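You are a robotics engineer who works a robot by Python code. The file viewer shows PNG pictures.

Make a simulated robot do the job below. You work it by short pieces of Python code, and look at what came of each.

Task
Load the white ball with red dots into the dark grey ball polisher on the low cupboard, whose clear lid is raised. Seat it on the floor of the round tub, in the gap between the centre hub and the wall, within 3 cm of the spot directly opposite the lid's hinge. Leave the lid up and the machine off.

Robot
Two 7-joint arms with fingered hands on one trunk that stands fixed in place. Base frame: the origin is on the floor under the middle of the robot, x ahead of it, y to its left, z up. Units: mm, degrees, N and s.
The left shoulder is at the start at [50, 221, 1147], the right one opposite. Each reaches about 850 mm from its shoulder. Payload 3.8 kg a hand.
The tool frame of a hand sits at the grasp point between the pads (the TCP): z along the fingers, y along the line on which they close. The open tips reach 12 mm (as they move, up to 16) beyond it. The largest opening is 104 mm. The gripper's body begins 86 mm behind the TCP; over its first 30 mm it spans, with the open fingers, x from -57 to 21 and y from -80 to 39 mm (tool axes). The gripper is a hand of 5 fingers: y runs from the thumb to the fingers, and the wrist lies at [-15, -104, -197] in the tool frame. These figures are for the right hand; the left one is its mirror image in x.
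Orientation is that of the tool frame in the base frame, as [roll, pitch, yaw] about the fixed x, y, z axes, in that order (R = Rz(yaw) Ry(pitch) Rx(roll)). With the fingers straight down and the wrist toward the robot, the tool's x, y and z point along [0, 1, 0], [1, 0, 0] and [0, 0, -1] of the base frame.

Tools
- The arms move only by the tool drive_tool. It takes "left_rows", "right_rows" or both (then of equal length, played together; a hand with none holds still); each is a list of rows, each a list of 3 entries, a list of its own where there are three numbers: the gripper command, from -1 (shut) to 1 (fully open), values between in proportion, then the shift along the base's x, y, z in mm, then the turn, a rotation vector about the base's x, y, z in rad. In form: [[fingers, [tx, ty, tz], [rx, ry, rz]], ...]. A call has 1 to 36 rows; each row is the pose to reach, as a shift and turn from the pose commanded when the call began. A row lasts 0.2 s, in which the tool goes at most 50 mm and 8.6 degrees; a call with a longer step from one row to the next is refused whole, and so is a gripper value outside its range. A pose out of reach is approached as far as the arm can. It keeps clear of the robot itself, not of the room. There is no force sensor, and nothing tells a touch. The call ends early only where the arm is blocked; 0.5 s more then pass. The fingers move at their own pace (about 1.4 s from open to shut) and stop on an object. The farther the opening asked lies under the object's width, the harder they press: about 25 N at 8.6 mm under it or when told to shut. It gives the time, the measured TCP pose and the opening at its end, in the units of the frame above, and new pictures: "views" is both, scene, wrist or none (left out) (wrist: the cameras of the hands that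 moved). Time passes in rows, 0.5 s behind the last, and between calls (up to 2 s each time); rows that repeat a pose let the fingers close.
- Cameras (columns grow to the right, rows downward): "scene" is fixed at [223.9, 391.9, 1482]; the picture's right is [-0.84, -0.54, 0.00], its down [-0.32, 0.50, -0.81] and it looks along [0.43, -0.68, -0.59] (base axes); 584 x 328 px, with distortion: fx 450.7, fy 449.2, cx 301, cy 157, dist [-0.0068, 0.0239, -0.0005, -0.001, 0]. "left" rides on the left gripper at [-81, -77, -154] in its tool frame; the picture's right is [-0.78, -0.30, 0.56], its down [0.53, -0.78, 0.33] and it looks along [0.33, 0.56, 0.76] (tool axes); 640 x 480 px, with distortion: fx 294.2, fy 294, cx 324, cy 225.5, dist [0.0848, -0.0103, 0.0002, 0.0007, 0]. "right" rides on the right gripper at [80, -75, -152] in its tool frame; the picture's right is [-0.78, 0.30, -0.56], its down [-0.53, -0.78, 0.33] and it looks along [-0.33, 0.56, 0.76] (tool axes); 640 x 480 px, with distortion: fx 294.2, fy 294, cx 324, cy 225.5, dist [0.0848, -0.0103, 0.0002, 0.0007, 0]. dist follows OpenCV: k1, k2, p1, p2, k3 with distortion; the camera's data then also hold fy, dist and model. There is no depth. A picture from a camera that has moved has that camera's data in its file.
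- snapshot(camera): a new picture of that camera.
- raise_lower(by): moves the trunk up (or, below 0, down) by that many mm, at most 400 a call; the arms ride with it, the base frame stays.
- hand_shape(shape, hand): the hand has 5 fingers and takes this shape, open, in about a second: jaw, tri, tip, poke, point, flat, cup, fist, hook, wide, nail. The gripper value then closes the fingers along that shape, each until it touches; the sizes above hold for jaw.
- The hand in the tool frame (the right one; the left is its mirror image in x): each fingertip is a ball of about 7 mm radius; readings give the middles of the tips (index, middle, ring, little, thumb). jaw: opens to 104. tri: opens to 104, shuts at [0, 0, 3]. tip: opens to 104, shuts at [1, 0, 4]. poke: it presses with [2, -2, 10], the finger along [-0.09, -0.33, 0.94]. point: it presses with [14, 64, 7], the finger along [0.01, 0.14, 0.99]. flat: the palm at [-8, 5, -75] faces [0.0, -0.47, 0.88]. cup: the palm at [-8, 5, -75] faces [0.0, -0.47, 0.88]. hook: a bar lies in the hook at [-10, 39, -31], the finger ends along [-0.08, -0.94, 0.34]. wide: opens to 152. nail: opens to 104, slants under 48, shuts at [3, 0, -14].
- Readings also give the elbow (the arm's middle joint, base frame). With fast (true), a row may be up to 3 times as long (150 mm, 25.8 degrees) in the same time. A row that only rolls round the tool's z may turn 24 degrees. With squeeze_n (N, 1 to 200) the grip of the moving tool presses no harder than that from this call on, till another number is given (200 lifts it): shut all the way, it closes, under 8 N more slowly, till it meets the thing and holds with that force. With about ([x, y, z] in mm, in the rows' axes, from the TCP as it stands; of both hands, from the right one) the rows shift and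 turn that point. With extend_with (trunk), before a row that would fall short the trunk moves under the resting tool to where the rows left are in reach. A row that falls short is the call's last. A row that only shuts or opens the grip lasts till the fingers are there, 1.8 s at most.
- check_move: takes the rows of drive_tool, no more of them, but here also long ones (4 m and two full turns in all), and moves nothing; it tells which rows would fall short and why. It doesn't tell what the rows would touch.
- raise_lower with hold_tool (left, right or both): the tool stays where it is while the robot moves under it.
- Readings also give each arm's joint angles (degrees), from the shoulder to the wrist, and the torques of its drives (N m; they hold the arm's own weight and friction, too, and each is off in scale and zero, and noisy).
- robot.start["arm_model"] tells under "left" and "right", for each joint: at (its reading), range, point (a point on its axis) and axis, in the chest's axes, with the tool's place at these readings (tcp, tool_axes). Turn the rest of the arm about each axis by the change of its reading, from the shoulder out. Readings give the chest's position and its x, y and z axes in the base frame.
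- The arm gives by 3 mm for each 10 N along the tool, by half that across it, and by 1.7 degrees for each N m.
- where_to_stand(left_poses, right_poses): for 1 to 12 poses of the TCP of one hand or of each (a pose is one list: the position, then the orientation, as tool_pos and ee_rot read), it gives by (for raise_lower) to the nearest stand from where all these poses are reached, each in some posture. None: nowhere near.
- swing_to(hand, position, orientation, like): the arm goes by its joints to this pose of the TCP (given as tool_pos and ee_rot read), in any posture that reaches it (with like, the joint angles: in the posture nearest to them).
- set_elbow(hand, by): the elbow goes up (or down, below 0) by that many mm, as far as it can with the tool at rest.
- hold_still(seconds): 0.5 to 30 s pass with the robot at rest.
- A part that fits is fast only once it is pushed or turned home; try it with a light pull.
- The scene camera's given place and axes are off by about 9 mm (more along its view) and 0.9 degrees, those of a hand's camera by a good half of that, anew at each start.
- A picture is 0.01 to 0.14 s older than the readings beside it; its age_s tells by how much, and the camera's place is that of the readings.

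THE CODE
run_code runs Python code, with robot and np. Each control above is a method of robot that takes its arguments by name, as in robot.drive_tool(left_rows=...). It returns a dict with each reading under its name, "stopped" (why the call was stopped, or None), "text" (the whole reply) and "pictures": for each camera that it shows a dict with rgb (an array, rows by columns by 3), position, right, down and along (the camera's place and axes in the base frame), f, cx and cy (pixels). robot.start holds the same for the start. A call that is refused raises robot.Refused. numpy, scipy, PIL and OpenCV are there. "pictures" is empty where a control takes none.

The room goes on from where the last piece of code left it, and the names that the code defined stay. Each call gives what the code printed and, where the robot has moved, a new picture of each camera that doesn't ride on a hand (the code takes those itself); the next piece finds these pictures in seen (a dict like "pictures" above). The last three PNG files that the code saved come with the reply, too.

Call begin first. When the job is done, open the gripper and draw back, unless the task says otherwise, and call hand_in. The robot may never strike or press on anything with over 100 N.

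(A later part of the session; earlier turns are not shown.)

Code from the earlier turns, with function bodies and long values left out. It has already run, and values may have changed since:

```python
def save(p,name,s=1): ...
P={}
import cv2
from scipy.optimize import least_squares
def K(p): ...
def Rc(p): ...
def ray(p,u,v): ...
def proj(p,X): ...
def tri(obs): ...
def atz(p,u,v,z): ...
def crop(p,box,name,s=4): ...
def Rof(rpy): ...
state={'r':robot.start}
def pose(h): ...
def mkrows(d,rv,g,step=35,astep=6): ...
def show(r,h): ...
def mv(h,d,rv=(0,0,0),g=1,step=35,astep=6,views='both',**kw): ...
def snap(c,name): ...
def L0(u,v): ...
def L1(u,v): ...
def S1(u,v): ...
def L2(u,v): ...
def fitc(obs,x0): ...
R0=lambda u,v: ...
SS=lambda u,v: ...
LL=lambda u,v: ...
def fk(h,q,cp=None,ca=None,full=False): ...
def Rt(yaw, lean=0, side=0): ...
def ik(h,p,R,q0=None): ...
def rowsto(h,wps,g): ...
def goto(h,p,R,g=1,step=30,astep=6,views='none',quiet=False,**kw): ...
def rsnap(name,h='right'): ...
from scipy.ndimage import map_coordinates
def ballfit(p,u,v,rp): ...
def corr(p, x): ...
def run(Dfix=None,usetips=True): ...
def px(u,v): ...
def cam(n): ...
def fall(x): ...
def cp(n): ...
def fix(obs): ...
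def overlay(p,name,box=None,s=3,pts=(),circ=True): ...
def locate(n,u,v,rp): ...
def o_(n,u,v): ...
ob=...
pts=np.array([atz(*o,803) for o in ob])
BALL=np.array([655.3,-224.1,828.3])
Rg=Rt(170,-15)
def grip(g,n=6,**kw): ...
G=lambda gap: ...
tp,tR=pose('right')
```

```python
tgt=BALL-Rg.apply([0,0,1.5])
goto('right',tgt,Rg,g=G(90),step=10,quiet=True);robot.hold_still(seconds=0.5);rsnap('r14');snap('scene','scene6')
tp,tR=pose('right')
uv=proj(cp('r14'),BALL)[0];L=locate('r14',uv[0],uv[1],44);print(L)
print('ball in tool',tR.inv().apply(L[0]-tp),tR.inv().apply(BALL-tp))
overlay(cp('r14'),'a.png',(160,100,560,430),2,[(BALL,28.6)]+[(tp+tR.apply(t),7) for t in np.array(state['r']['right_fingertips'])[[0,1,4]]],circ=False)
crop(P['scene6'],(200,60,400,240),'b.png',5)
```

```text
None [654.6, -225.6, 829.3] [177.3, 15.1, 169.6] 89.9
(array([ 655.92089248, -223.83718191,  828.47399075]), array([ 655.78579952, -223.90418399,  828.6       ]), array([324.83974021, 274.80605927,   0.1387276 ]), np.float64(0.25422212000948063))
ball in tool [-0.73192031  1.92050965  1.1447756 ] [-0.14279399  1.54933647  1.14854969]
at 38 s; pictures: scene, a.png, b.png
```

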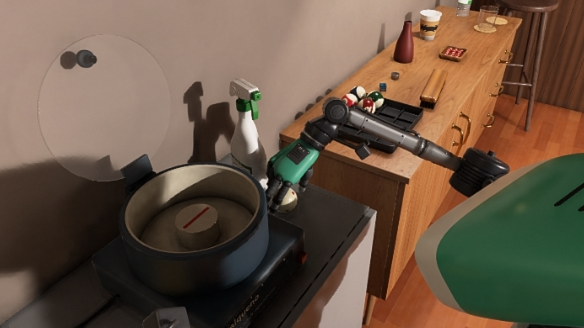

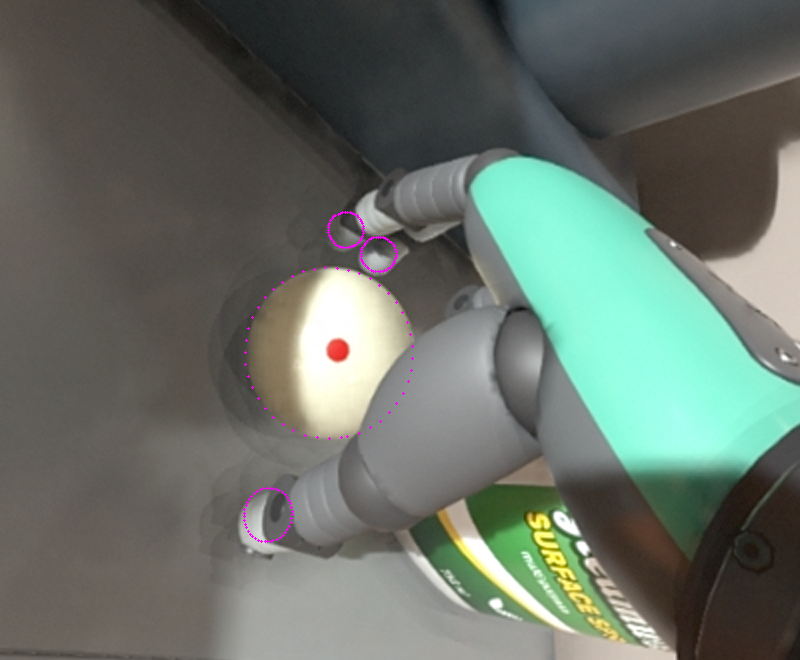

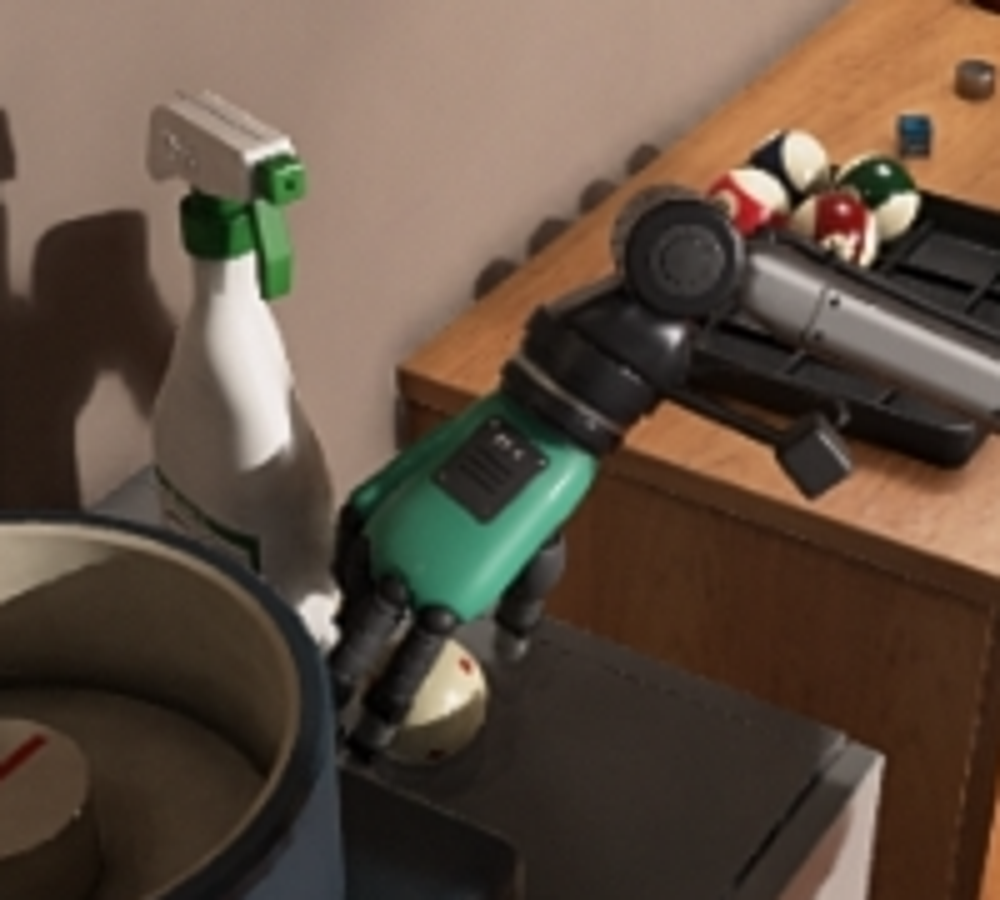

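```python
rows=[[G(g),[0.3,1.0,-0.7],[0,0,0]] for g in [84,78,72,67,63,60,57,54,51,48,45,42,42,42]]
r=robot.drive_tool(right_rows=rows,views='none',squeeze_n=15);state['r']=r;show(r,'right')
rsnap('r15')
def inhand(n,fn='a.png'):
    tp,tR=P[n]['tool']
    uv=proj(cp(n),tp+tR.apply([0,0,1]))[0];L=locate(n,uv[0],uv[1],42)
    print('ball',L[0].round(1),'in tool',tR.inv().apply(L[0]-tp).round(1),L[2].round(3),round(L[3],2))
    overlay(cp(n),fn,(160,100,560,430),2,[(L[0],28.6)]+[(tp+tR.apply(t),7) for t in np.array(state['r']['right_fingertips'])[[0,1,4]]],circ=False)
    return tR.inv().apply(L[0]-tp)
inhand('r15')
```

```text
t 42.1 stopped None
   tool_pos [654.5, -224.2, 827.8]
   ee_rot [177.3, 15.1, 169.6]
   finger_gap 41.4
   joint angles [86.9, 50.0, -45.3, 84.8, 95.3, -78.1, -58.0]
   elbow [310.0, -430.5, 900.8]
   fingertips [[7.8, 28.0, 4.5], [-8.3, 27.4, 4.2], [-25.0, -7.7, -55.4], [-36.4, -7.5, -61.3], [0.4, -27.7, 2.4]]
   joint torques [14.31, 3.33, 8.03, 2.16, 0.35, 0.6, 0.02]
   chest [78.1, 0.8, 982.4]
ball [ 664.1 -216.8  823.9] in tool [-6.8  8.8  6.3] [328.014 272.352   0.132] 1.39
at 42 s; pictures: scene, a.png
```

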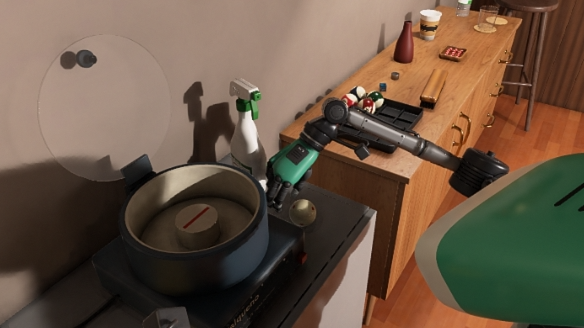

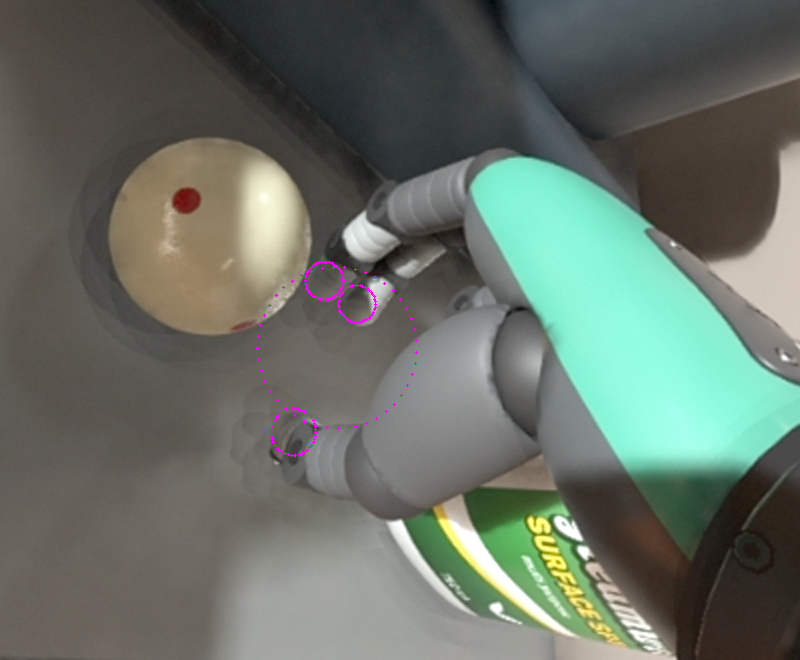

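```python
print(locate('r15',160+210/2,100+236/2,50))
r=robot.snapshot(camera='right');print(r.get('t'));rsnap('r16');snap('scene','scene7')
print(locate('r16',160+210/2,100+236/2,50))
save(P['r16'],'a.png',1.5);crop(P['scene7'],(200,100,400,280),'b.png',5)
```

```text
(array([ 597.90524378, -209.14094018,  829.3344861 ]), array([ 598.37140802, -208.67437588,  828.6       ]), array([266.61425663, 217.97992682,   0.16196548]), np.float64(0.20054186277236283))
None
(array([ 589.40022729, -206.03537593,  829.14275076]), array([ 589.70927277, -205.67835174,  828.6       ]), array([256.52800681, 206.40622558,   0.16400708]), np.float64(0.1987738148676784))
at 43 s; pictures: a.png, b.png
```

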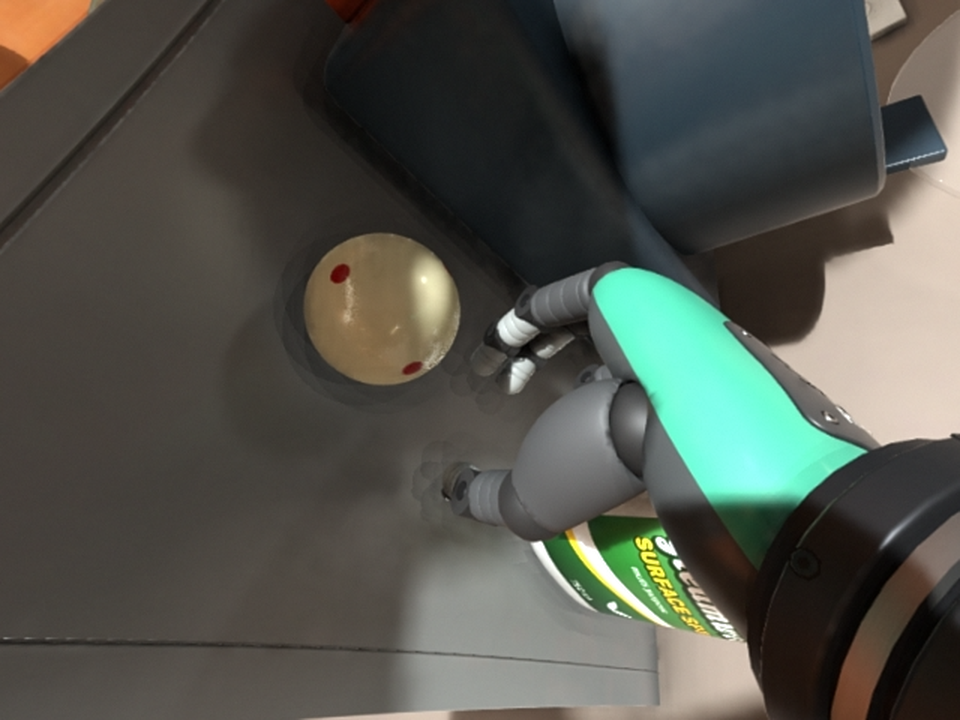

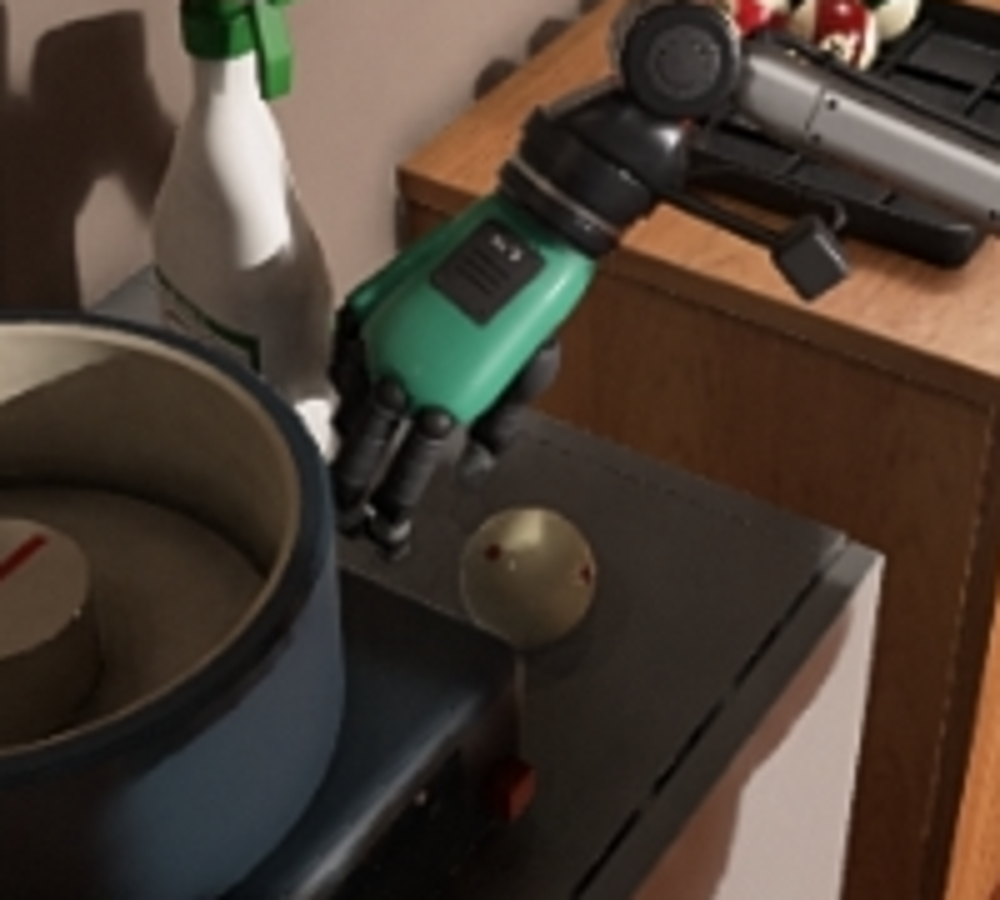

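```python
grip(G(90),3)
goto('right',[648,-228,905],Rg,g=G(90),step=20,quiet=True)
goto('right',[600,-235,915],Rt(140,-8),g=G(90),step=20,quiet=True)
Rg=Rt(100,0)
goto('right',[589.5,-206,890],Rg,g=G(90),step=20);robot.hold_still(seconds=0.5);rsnap('r17');snap('scene','scene8')
uv=proj(cp('r17'),[589.5,-206,828.6])[0];L=locate('r17',uv[0],uv[1],35);print(L)
BALL=L[1].copy()
tp,tR=pose('right')
overlay(cp('r17'),'a.png',(100,60,560,430),2,[(BALL,28.6)]+[(tp+tR.apply(t),7) for t in np.array(state['r']['right_fingertips'])[[0,1,4]]],circ=False)
crop(P['scene8'],(220,80,420,260),'b.png',5)
```

```text
None [654.5, -224.2, 827.8] 90.7 [[7.9, 51.7, 4.7], [-8.4, 52.2, 4.3], [-25.0, -7.7, -55.4], [-37.0, -8.1, -60.9], [-0.6, -53.3, 3.1]]
None [648.3, -227.2, 906.7] [177.2, 14.3, 169.7] 90.7
None [600.3, -233.4, 914.3] [174.7, 6.3, 139.5] 90.7
t 49.1 stopped None
   tool_pos [587.2, -207.4, 889.5]
   ee_rot [-179.9, -0.1, 100.0]
   finger_gap 90.7
   joint angles [94.5, 57.2, -49.7, 112.9, 67.4, -88.6, 37.2]
   elbow [291.0, -452.9, 939.1]
   fingertips [[7.9, 51.7, 4.7], [-8.4, 52.2, 4.3], [-25.0, -7.7, -55.4], [-37.0, -8.1, -60.9], [-0.6, -53.3, 3.1]]
   joint torques [12.67, 1.87, 7.88, 0.4, -0.68, 0.51, 0.07]
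   chest [77.7, 1.2, 984.7]
(array([ 586.75984784, -204.44300468,  829.45009926]), array([ 587.12777045, -204.69773565,  828.6       ]), array([278.96489635, 288.85356579,   0.11252473]), np.float64(0.14508858474240613))
at 50 s; pictures: scene, a.png, b.png
```

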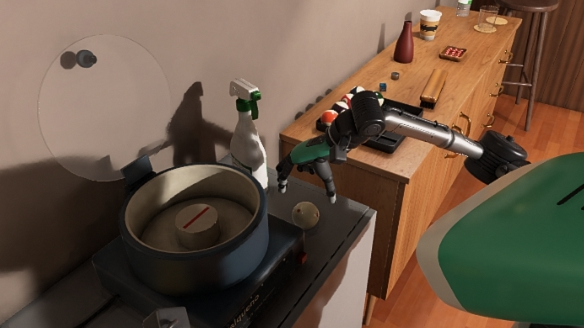

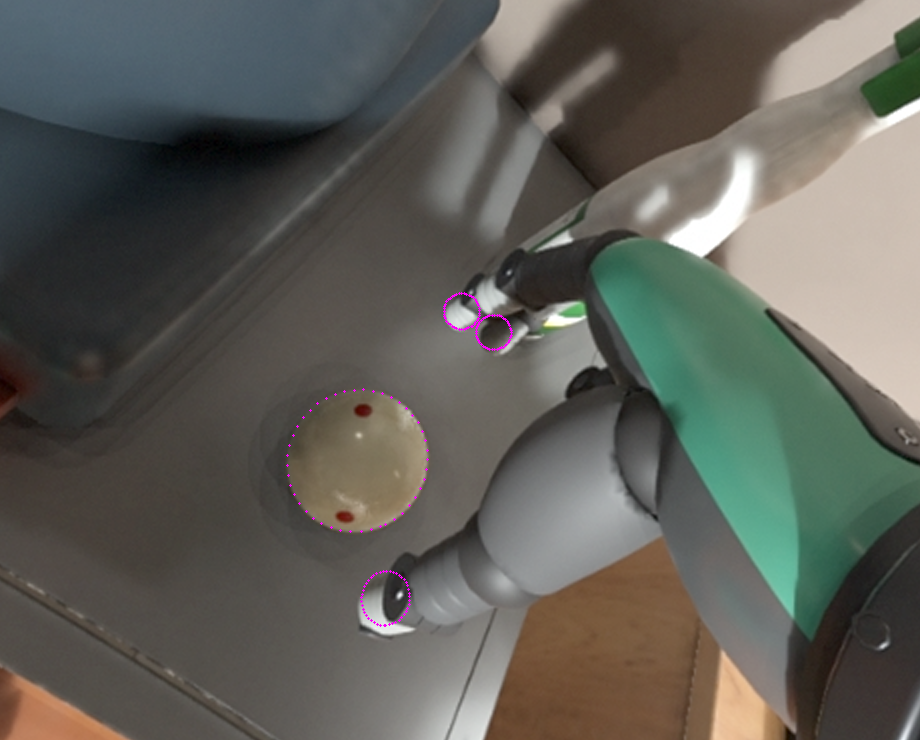

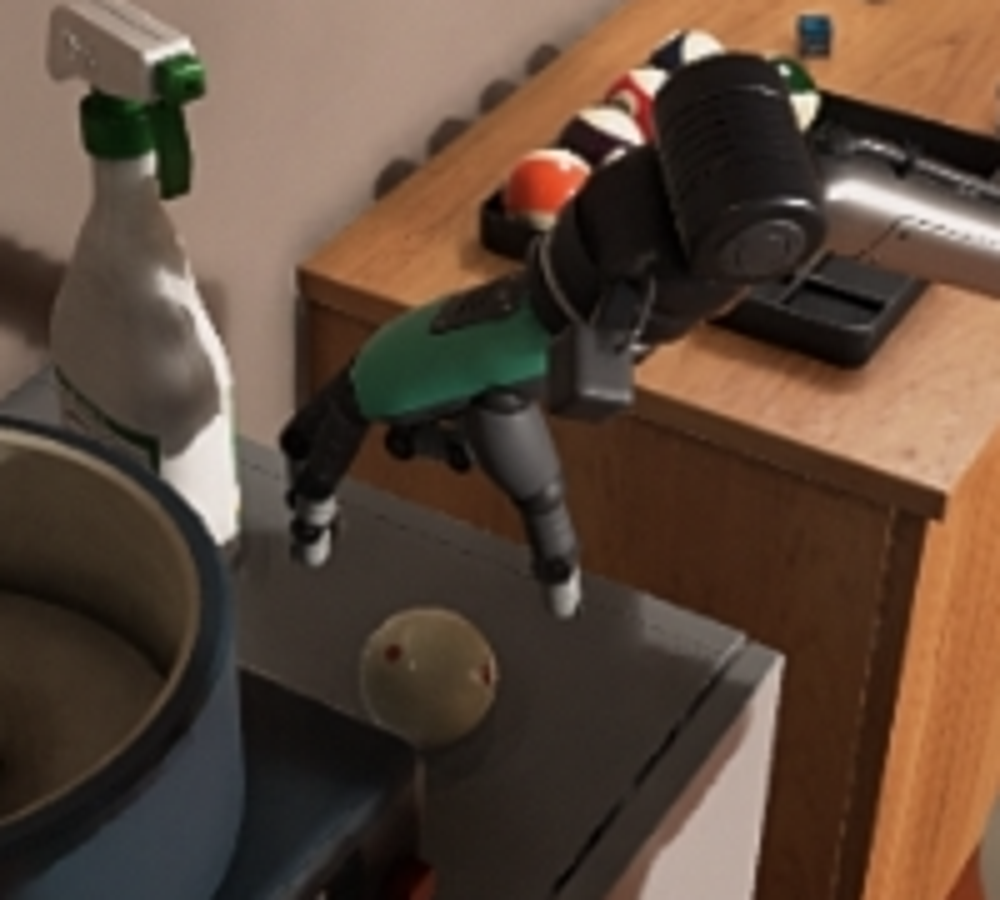

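```python
def look(n,fn='a.png',guess=None,box=(160,120,480,400),s=3):
    rsnap(n);tp,tR=pose('right')
    g=tp+tR.apply([0,0,1]) if guess is None else np.array(guess)
    uv=proj(cp(n),g)[0];rp=294*28.6/np.dot(g-cp(n)['position'],cp(n)['along'])
    L=locate(n,uv[0],uv[1],rp)
    print(n,'ball',L[0].round(1),'in tool',tR.inv().apply(L[0]-tp).round(1),'| on table',L[1].round(1),tR.inv().apply(L[1]-tp).round(1),'err',round(L[3],2))
    overlay(cp(n),fn,box,s,[(L[0],28.6)]+[(tp+tR.apply(t),7) for t in np.array(state['r']['right_fingertips'])[[0,1,4]]],circ=False)
    return L
BALL=np.array([587.0,-204.6,828.6])
tgt=BALL-Rg.apply([-2.0,0,0.5])
goto('right',tgt+[0,0,25],Rg,g=G(90),step=12,quiet=True)
goto('right',tgt,Rg,g=G(90),step=8,quiet=True)
look('r18','a.png')
grip(G(72),4);look('r19','b.png')
snap('scene','scene9');crop(P['scene9'],(250,130,370,250),'c.png',8)
```

```text
None [589.1, -202.8, 854.8] [180.0, -0.1, 100.0] 90.7
None [586.4, -201.5, 828.7] [-179.9, -0.1, 100.0] 90.7
r18 ball [ 586.6 -202.8  829.9] in tool [-1.3 -0.1 -1.2] | on table [ 587.3 -203.4  828.6] [-2.   0.6  0.1] err 0.17
None [586.3, -202.0, 829.2] 72.4 [[8.8, 42.7, 4.2], [-9.2, 42.6, 4.1], [-25.0, -7.7, -55.4], [-36.5, -8.4, -62.2], [0.2, -42.7, 2.5]]
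r19 ball [ 586.8 -202.9  829.5] in tool [-1.   0.3 -0.3] | on table [ 587.3 -203.3  828.6] [-1.5  0.7  0.6] err 0.28
at 54 s; pictures: scene, a.png, b.png, c.png
```

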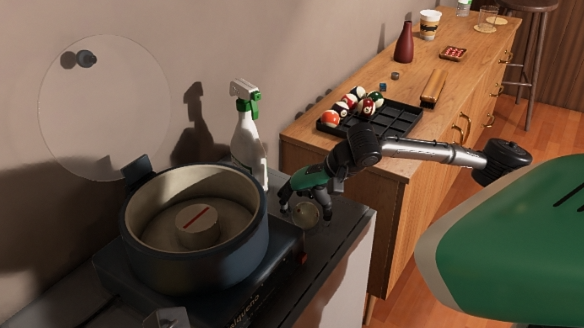

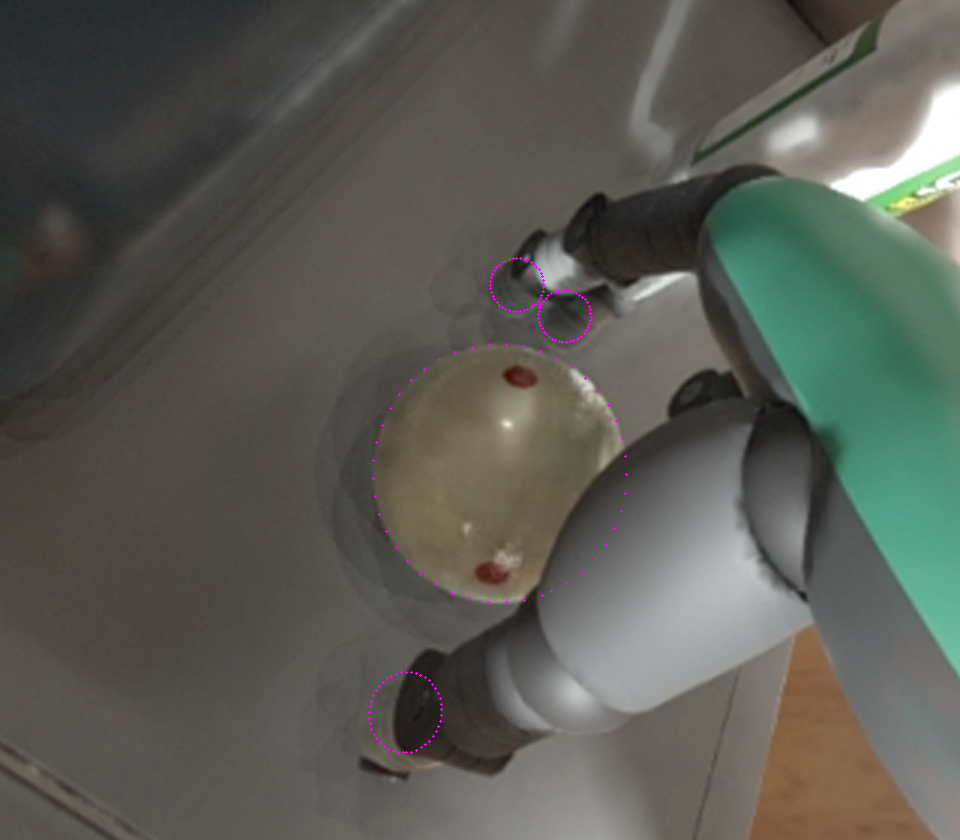

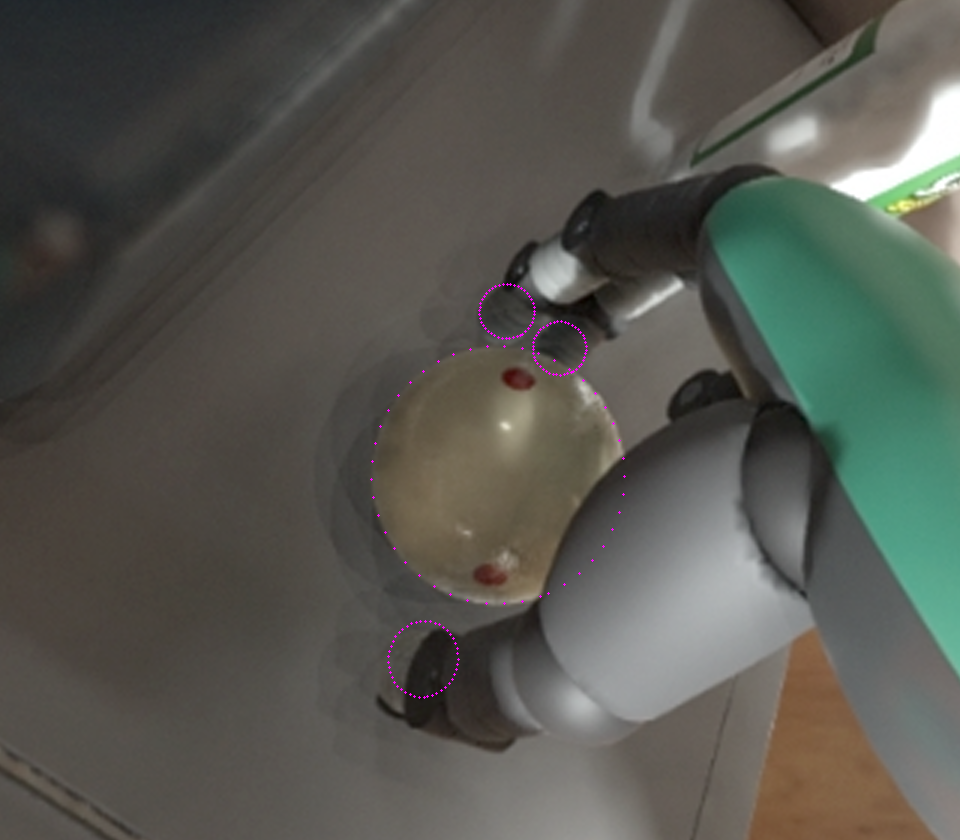

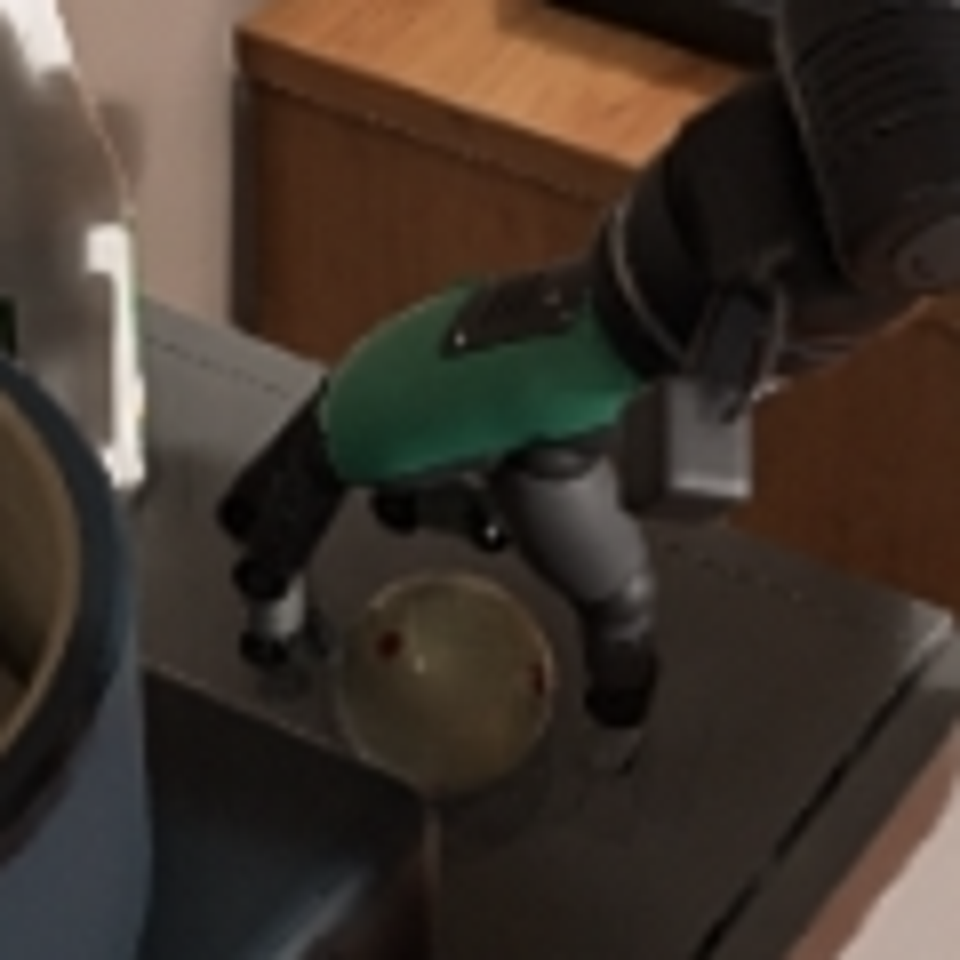

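```python
grip(G(63),2,squeeze_n=5);look('r20','a.png')
grip(G(50),3,squeeze_n=5);look('r21','b.png')
snap('scene','scene10');crop(P['scene10'],(250,130,370,250),'c.png',8)
```

```text
None [586.3, -202.0, 829.2] 63.6 [[9.4, 38.2, 3.5], [-8.8, 39.5, 4.1], [-25.0, -7.7, -55.4], [-36.9, -8.6, -62.2], [0.7, -39.0, 3.4]]
r20 ball [ 586.8 -203.   829.3] in tool [-1.1  0.3 -0.1] | on table [ 587.2 -203.3  828.6] [-1.5  0.7  0.6] err 0.32
None [586.4, -202.0, 828.7] 52.3 [[9.1, 33.5, 2.4], [-9.1, 32.8, 3.7], [-25.3, -6.8, -61.8], [-36.1, -7.8, -67.8], [-0.7, -33.9, 3.1]]
r21 ball [ 586.4 -201.9  826.1] in tool [ 0.1 -0.   2.6] | on table [ 584.9 -200.9  828.6] [ 1.3 -1.3  0.1] err 1.3
at 56 s; pictures: scene, a.png, b.png, c.png
```

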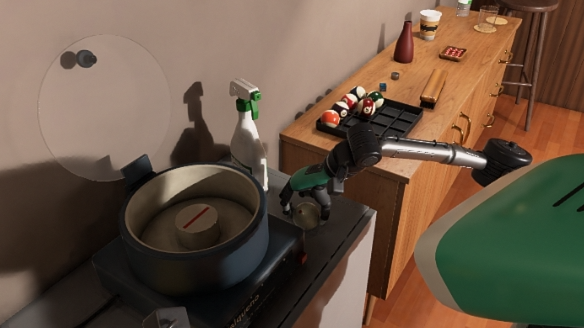

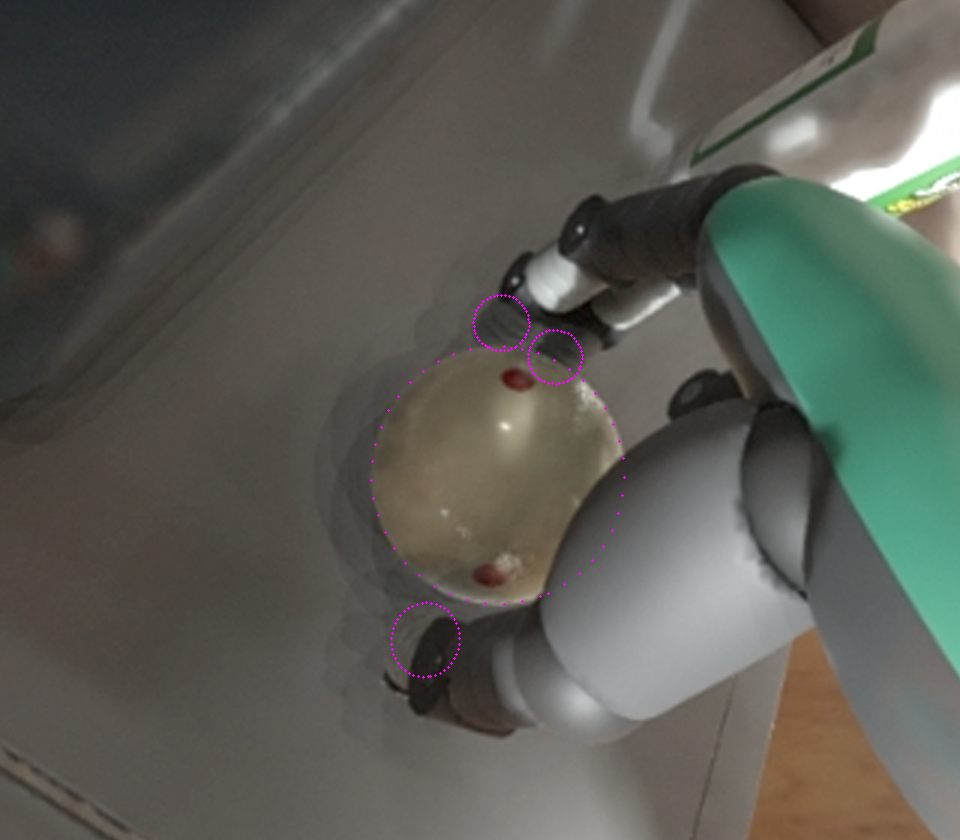

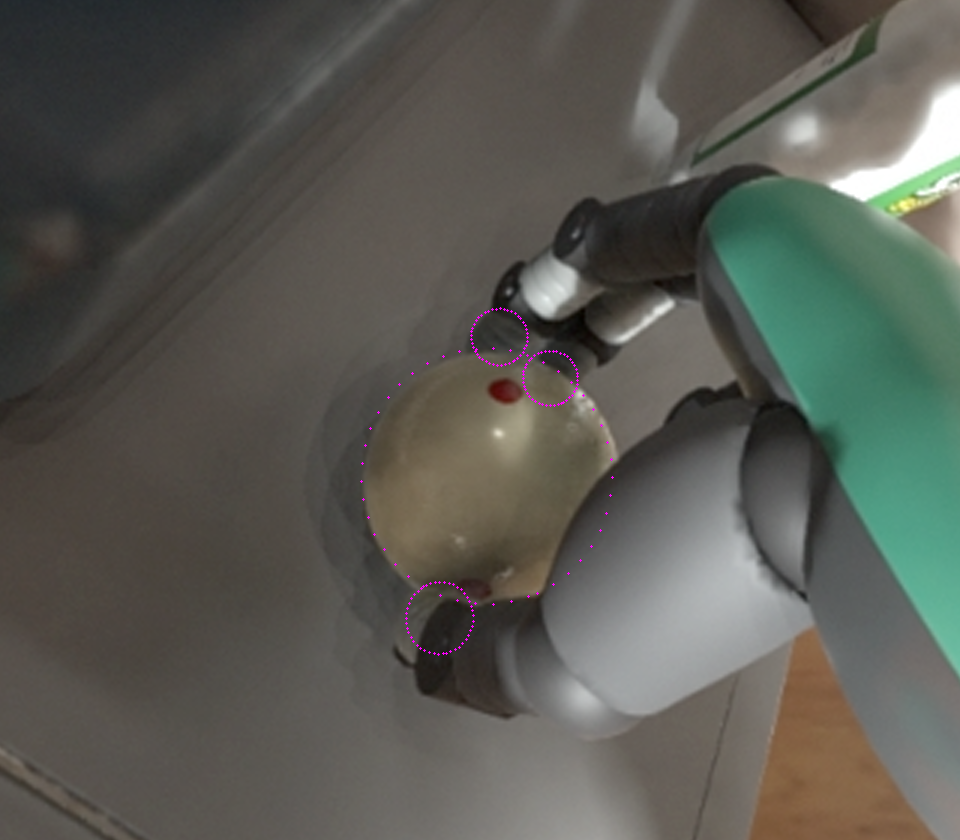

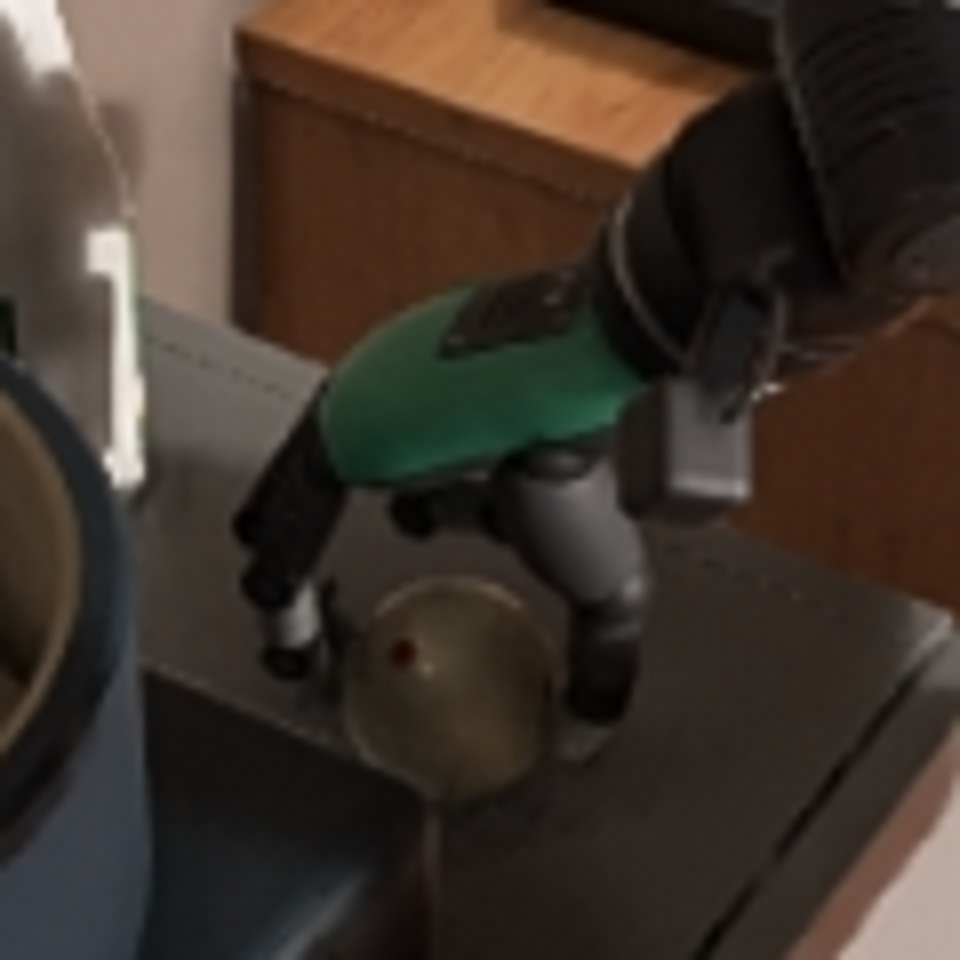

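```python
r=robot.hold_still(seconds=2);state['r']=r;print(r['right_finger_gap'],r['right_fingertips']);look('r22','a.png')
r=robot.drive_tool(right_rows=[[G(50),[0,0,2.0*(i+1)],[0,0,0]] for i in range(5)],views='none');state['r']=r;show(r,'right');look('r23','b.png')
r=robot.hold_still(seconds=3);state['r']=r;print(r['right_finger_gap'],r['right_fingertips']);look('r24','c.png')
```

```text
51.8 [[8.8, 32.2, 3.7], [-9.1, 32.8, 3.7], [-24.8, -4.4, -63.8], [-37.0, -6.2, -69.3], [0.9, -34.5, 2.1]]
r22 ball [ 585.7 -202.   827.2] in tool [ 0.1 -0.7  1.5] | on table [ 584.8 -201.4  828.6] [ 0.8 -1.4  0.1] err 1.13
t 59.9 stopped None
   tool_pos [586.5, -201.4, 841.4]
   ee_rot [180.0, -0.1, 100.0]
   finger_gap 50.9
   joint angles [90.1, 59.8, -53.0, 116.3, 63.8, -82.6, 39.7]
   elbow [277.6, -463.5, 920.6]
   fingertips [[9.2, 32.1, 3.9], [-9.1, 32.8, 3.7], [-25.4, -5.6, -62.6], [-37.0, -6.2, -69.3], [0.0, -33.0, 2.8]]
   joint torques [11.33, 2.52, 7.55, 0.48, -0.51, 0.39, 0.01]
   chest [77.0, 0.5, 982.0]
r23 ball [ 572.5 -185.5  855.5] in tool [ 18.2 -11.1 -14.1] | on table [ 587.8 -195.   828.6] [ 6.   2.4 12.8] err 1.27
51.3 [[9.2, 32.1, 3.9], [-8.8, 31.9, 3.4], [-25.1, -6.0, -60.6], [-36.5, -7.5, -66.6], [-0.4, -34.6, 2.7]]
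r24 ball [ 575.3 -187.5  852.2] in tool [ 15.5  -8.6 -11.1] | on table [ 589.  -196.1  828.6] [ 4.6  3.4 12.5] err 1.56
at 63 s; pictures: scene, a.png, b.png, c.png
```

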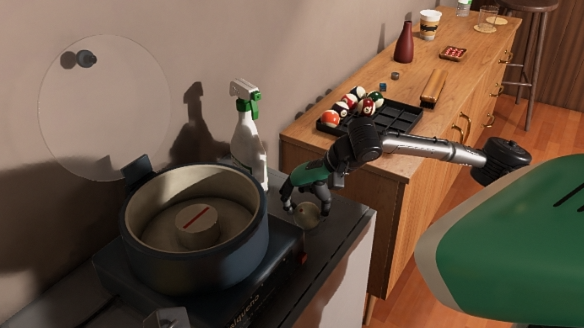

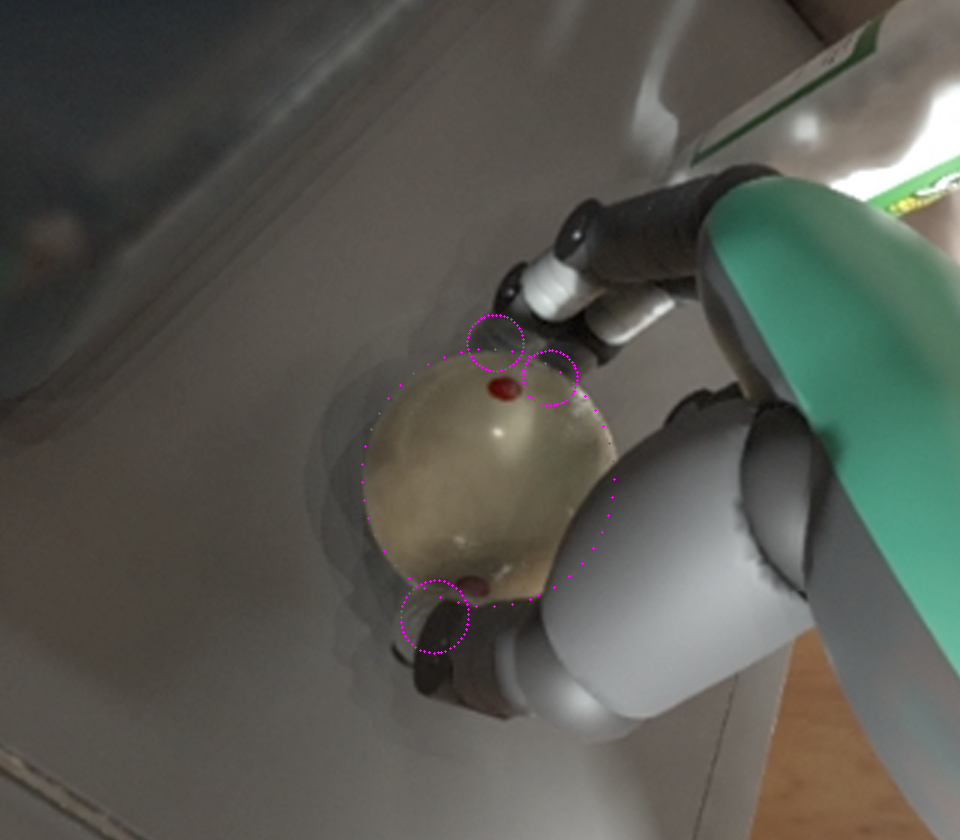

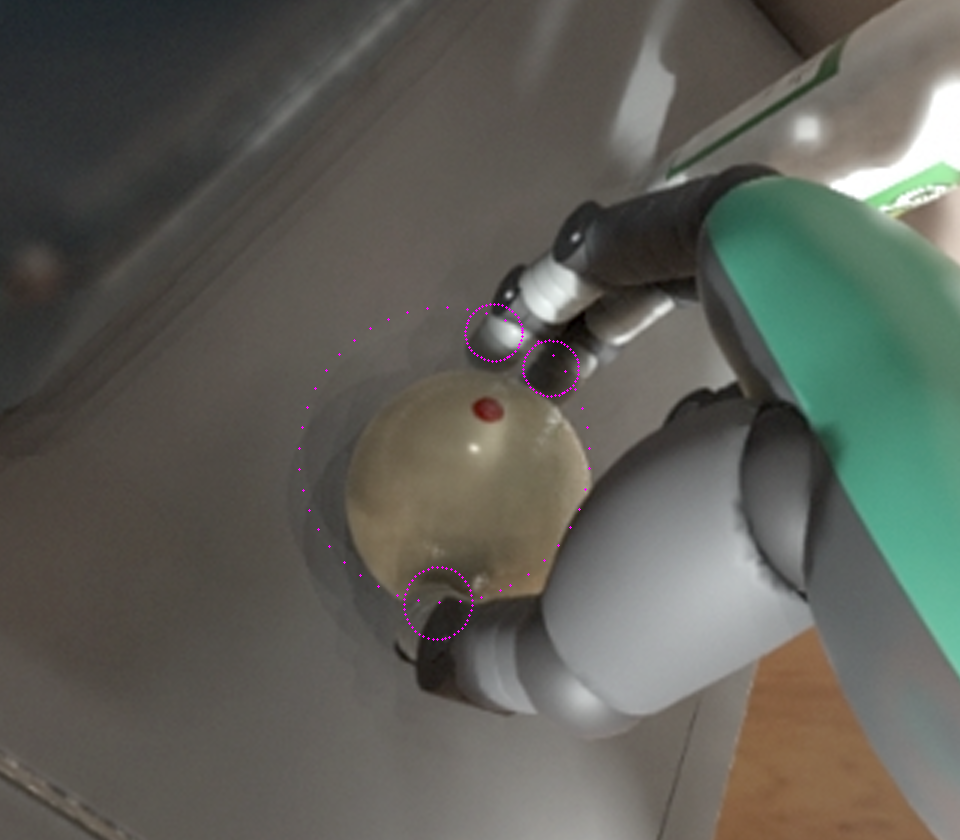

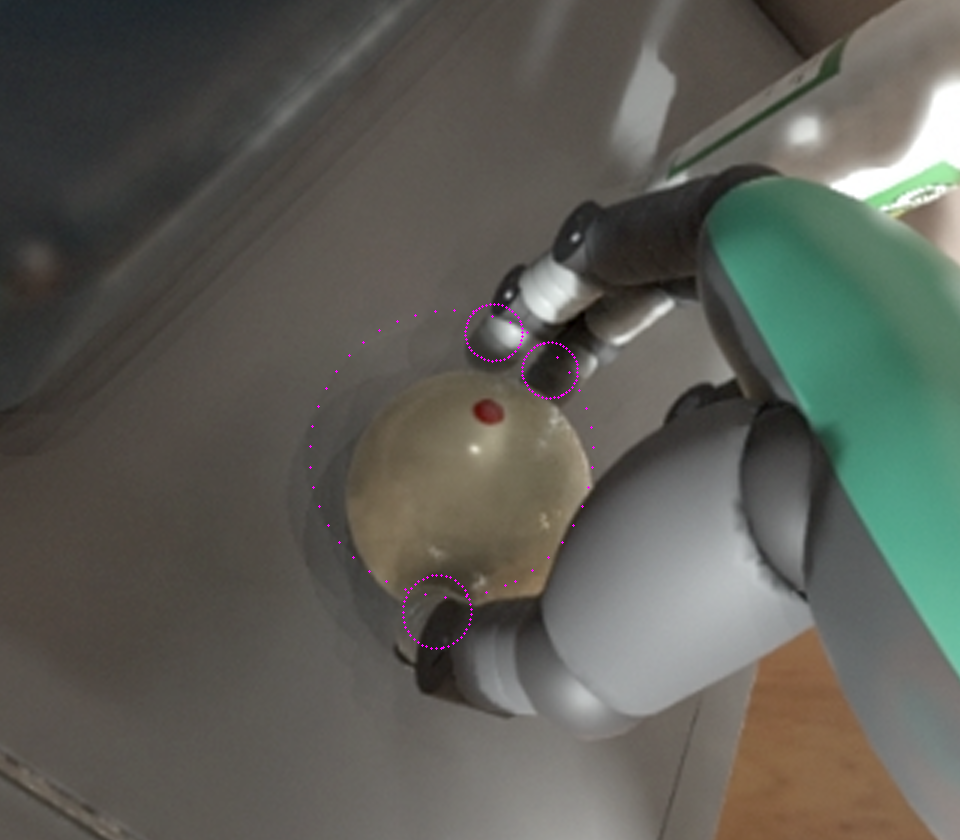

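```python
def ballfit2(p,u,v,rp):
    # edge by yellowness, robust
    im=cv2.GaussianBlur(np.asarray(p['rgb']).astype(float),(0,0),0.8)
    g=(im[...,0]+im[...,1])/2-im[...,2]*1.0+0.15*im[...,1]
    for it,(lo,hi) in enumerate([(0.65,1.35),(0.88,1.12)]):
        pts=[]
        for a in np.linspace(0,2*np.pi,120,endpoint=False):
            rr=np.arange(rp*lo,rp*hi,0.25)
            s=map_coordinates(g,[v+rr*np.sin(a),u+rr*np.cos(a)],order=1)
            d=s[:-8]-s[8:];i=np.argmax(d)
            if d[i]>2.5: pts.append((u+rr[i+4]*np.cos(a),v+rr[i+4]*np.sin(a)))
        D=np.array([ray(p,*q)[1] for q in pts])
        rng=np.random.default_rng(0);best=None
        for k in range(400):
            i=rng.choice(len(D),3,replace=False);n=np.cross(D[i[1]]-D[i[0]],D[i[2]]-D[i[0]])
            if np.linalg.norm(n)<1e-9: continue
            n/=np.linalg.norm(n);n*=np.sign(n@D[0]);an=np.arccos(np.clip(D@n,-1,1));a0=an[i[0]]
            if not 0.75*rp<a0*p['f']<1.2*rp: continue
            inl=abs(an-a0)*p['f']<0.8
            if best is None or inl.sum()>best[0].sum(): best=(inl,n,a0)
        inl,n,a0=best;uv=proj(p,p['position']+100*n)[0]
        s=least_squares(lambda x:(np.arccos(np.clip(D[inl]@ray(p,x[0],x[1])[1],-1,1))-x[2])*p['f'],[uv[0],uv[1],a0])
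        u,v=s.x[:2];rp=np.median(np.linalg.norm(np.array(pts)[inl]-[u,v],axis=1))
    return s.x,inl.sum(),len(pts)
ballfit=ballfit2
grip(G(70),3);look('r25','a.png',guess=[585,-201.4,828.6])
L=locate('r25',*proj(cp('r25'),[585,-201.4,828.6])[0],40);BALL=L[1].copy()
goto('right',BALL-Rg.apply([-0.7,-0.5,-3.0]),Rg,g=G(70),step=5,quiet=True)
look('r26','b.png',guess=BALL)
```

```text
None [586.6, -203.0, 839.0] 68.8 [[9.1, 41.9, 4.2], [-8.8, 41.9, 4.0], [-24.8, -7.8, -55.8], [-37.2, -9.0, -62.9], [0.4, -44.1, 3.7]]
r25 ball [ 583.3 -204.3  829.5] in tool [-0.7 -3.5  9.5] | on table [ 583.8 -204.7  828.6] [-1.2 -3.  10.4] err 103
None [583.3, -204.8, 825.9] [179.9, 0.4, 100.0] 68.8
r26 ball [ 584.5 -203.9  829.6] in tool [ 0.7  1.4 -3.7] | on table [ 585.1 -204.3  828.6] [ 0.2  1.9 -2.7] err 94
at 66 s; pictures: scene, a.png, b.png
```

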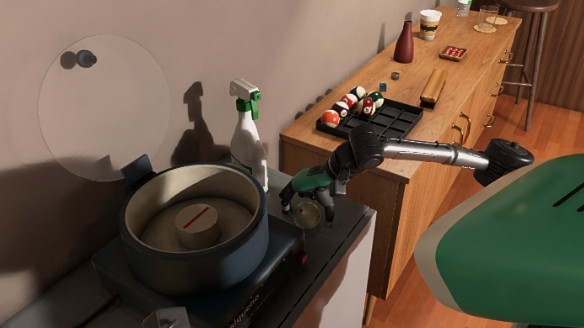

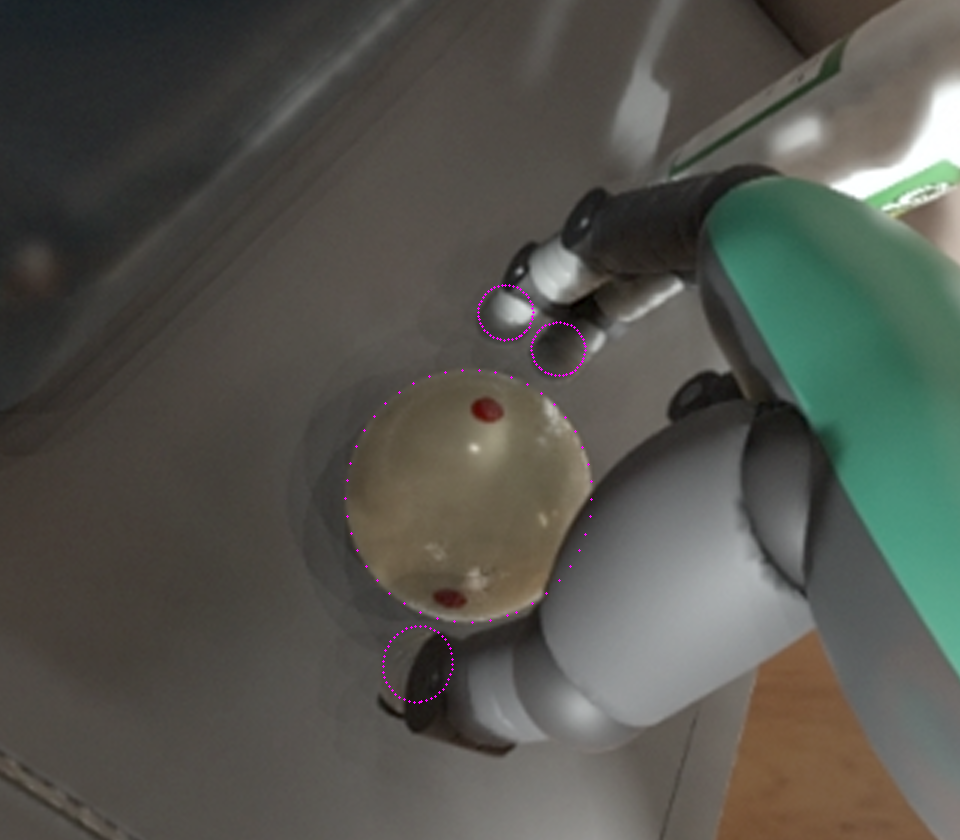

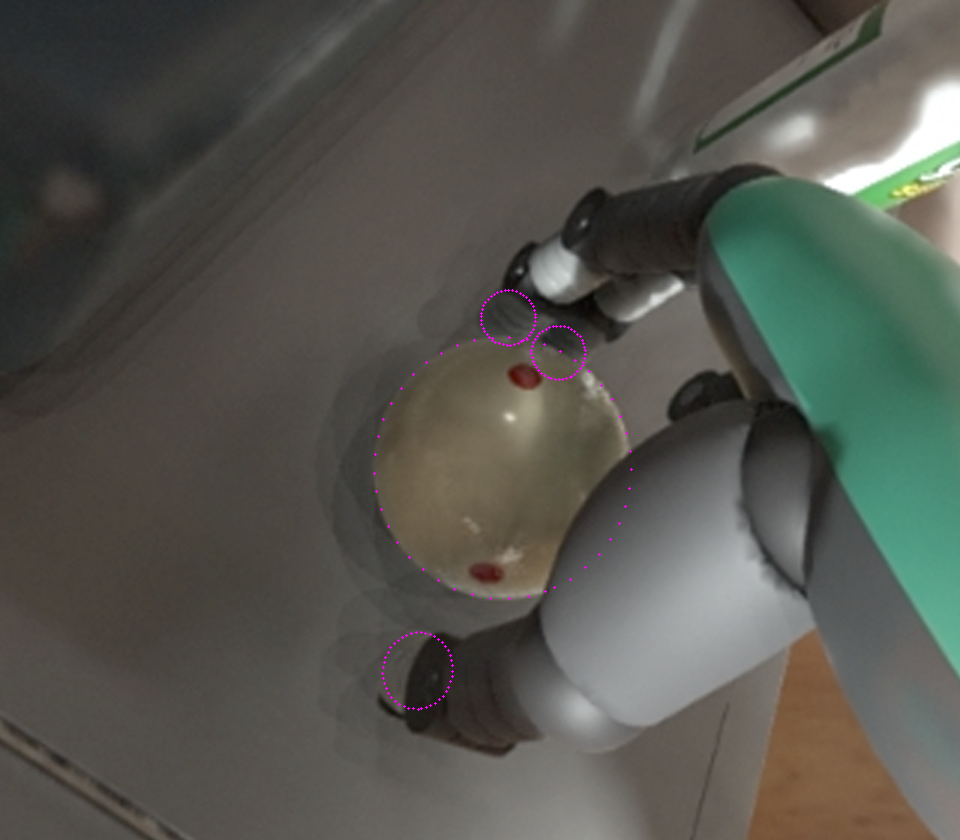

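```python
d=Rg.apply([1.0,1.8,0])
r=robot.drive_tool(right_rows=[[G(70),list(d),[0,0,0]]]*3,views='none');state['r']=r
look('r27','a.png',guess=BALL)
grip(G(38),3,squeeze_n=6);look('r28','b.png',guess=BALL)
r=robot.hold_still(seconds=1.5);state['r']=r;print(r['right_finger_gap'],r['right_fingertips']);look('r29','c.png',guess=BALL)
```

```text
r27 ball [ 583.  -205.7  830.3] in tool [-2.3 -2.2 -4.5] | on table [ 584.  -206.5  828.6] [-3.2 -1.3 -2.8] err 89
None [584.5, -201.7, 826.4] 37.3 [[8.5, 24.9, 4.1], [-9.1, 26.6, 3.7], [-24.8, -7.8, -55.8], [-36.2, -8.7, -62.6], [0.2, -26.7, 2.9]]
r28 ball [ 591.1 -202.5  812.7] in tool [-1.8  6.3 13.7] | on table [ 581.6 -196.1  828.6] [ 6.  -1.9 -2.2] err 22
38.2 [[8.9, 25.6, 3.6], [-9.1, 26.6, 3.7], [-25.3, -7.2, -55.9], [-36.2, -8.7, -62.6], [0.2, -26.7, 2.9]]
r29 ball [ 590.9 -202.6  812.6] in tool [-2.   6.2 13.7] | on table [ 581.4 -196.2  828.6] [ 5.9 -2.1 -2.3] err 22
at 70 s; pictures: scene, a.png, b.png, c.png
```

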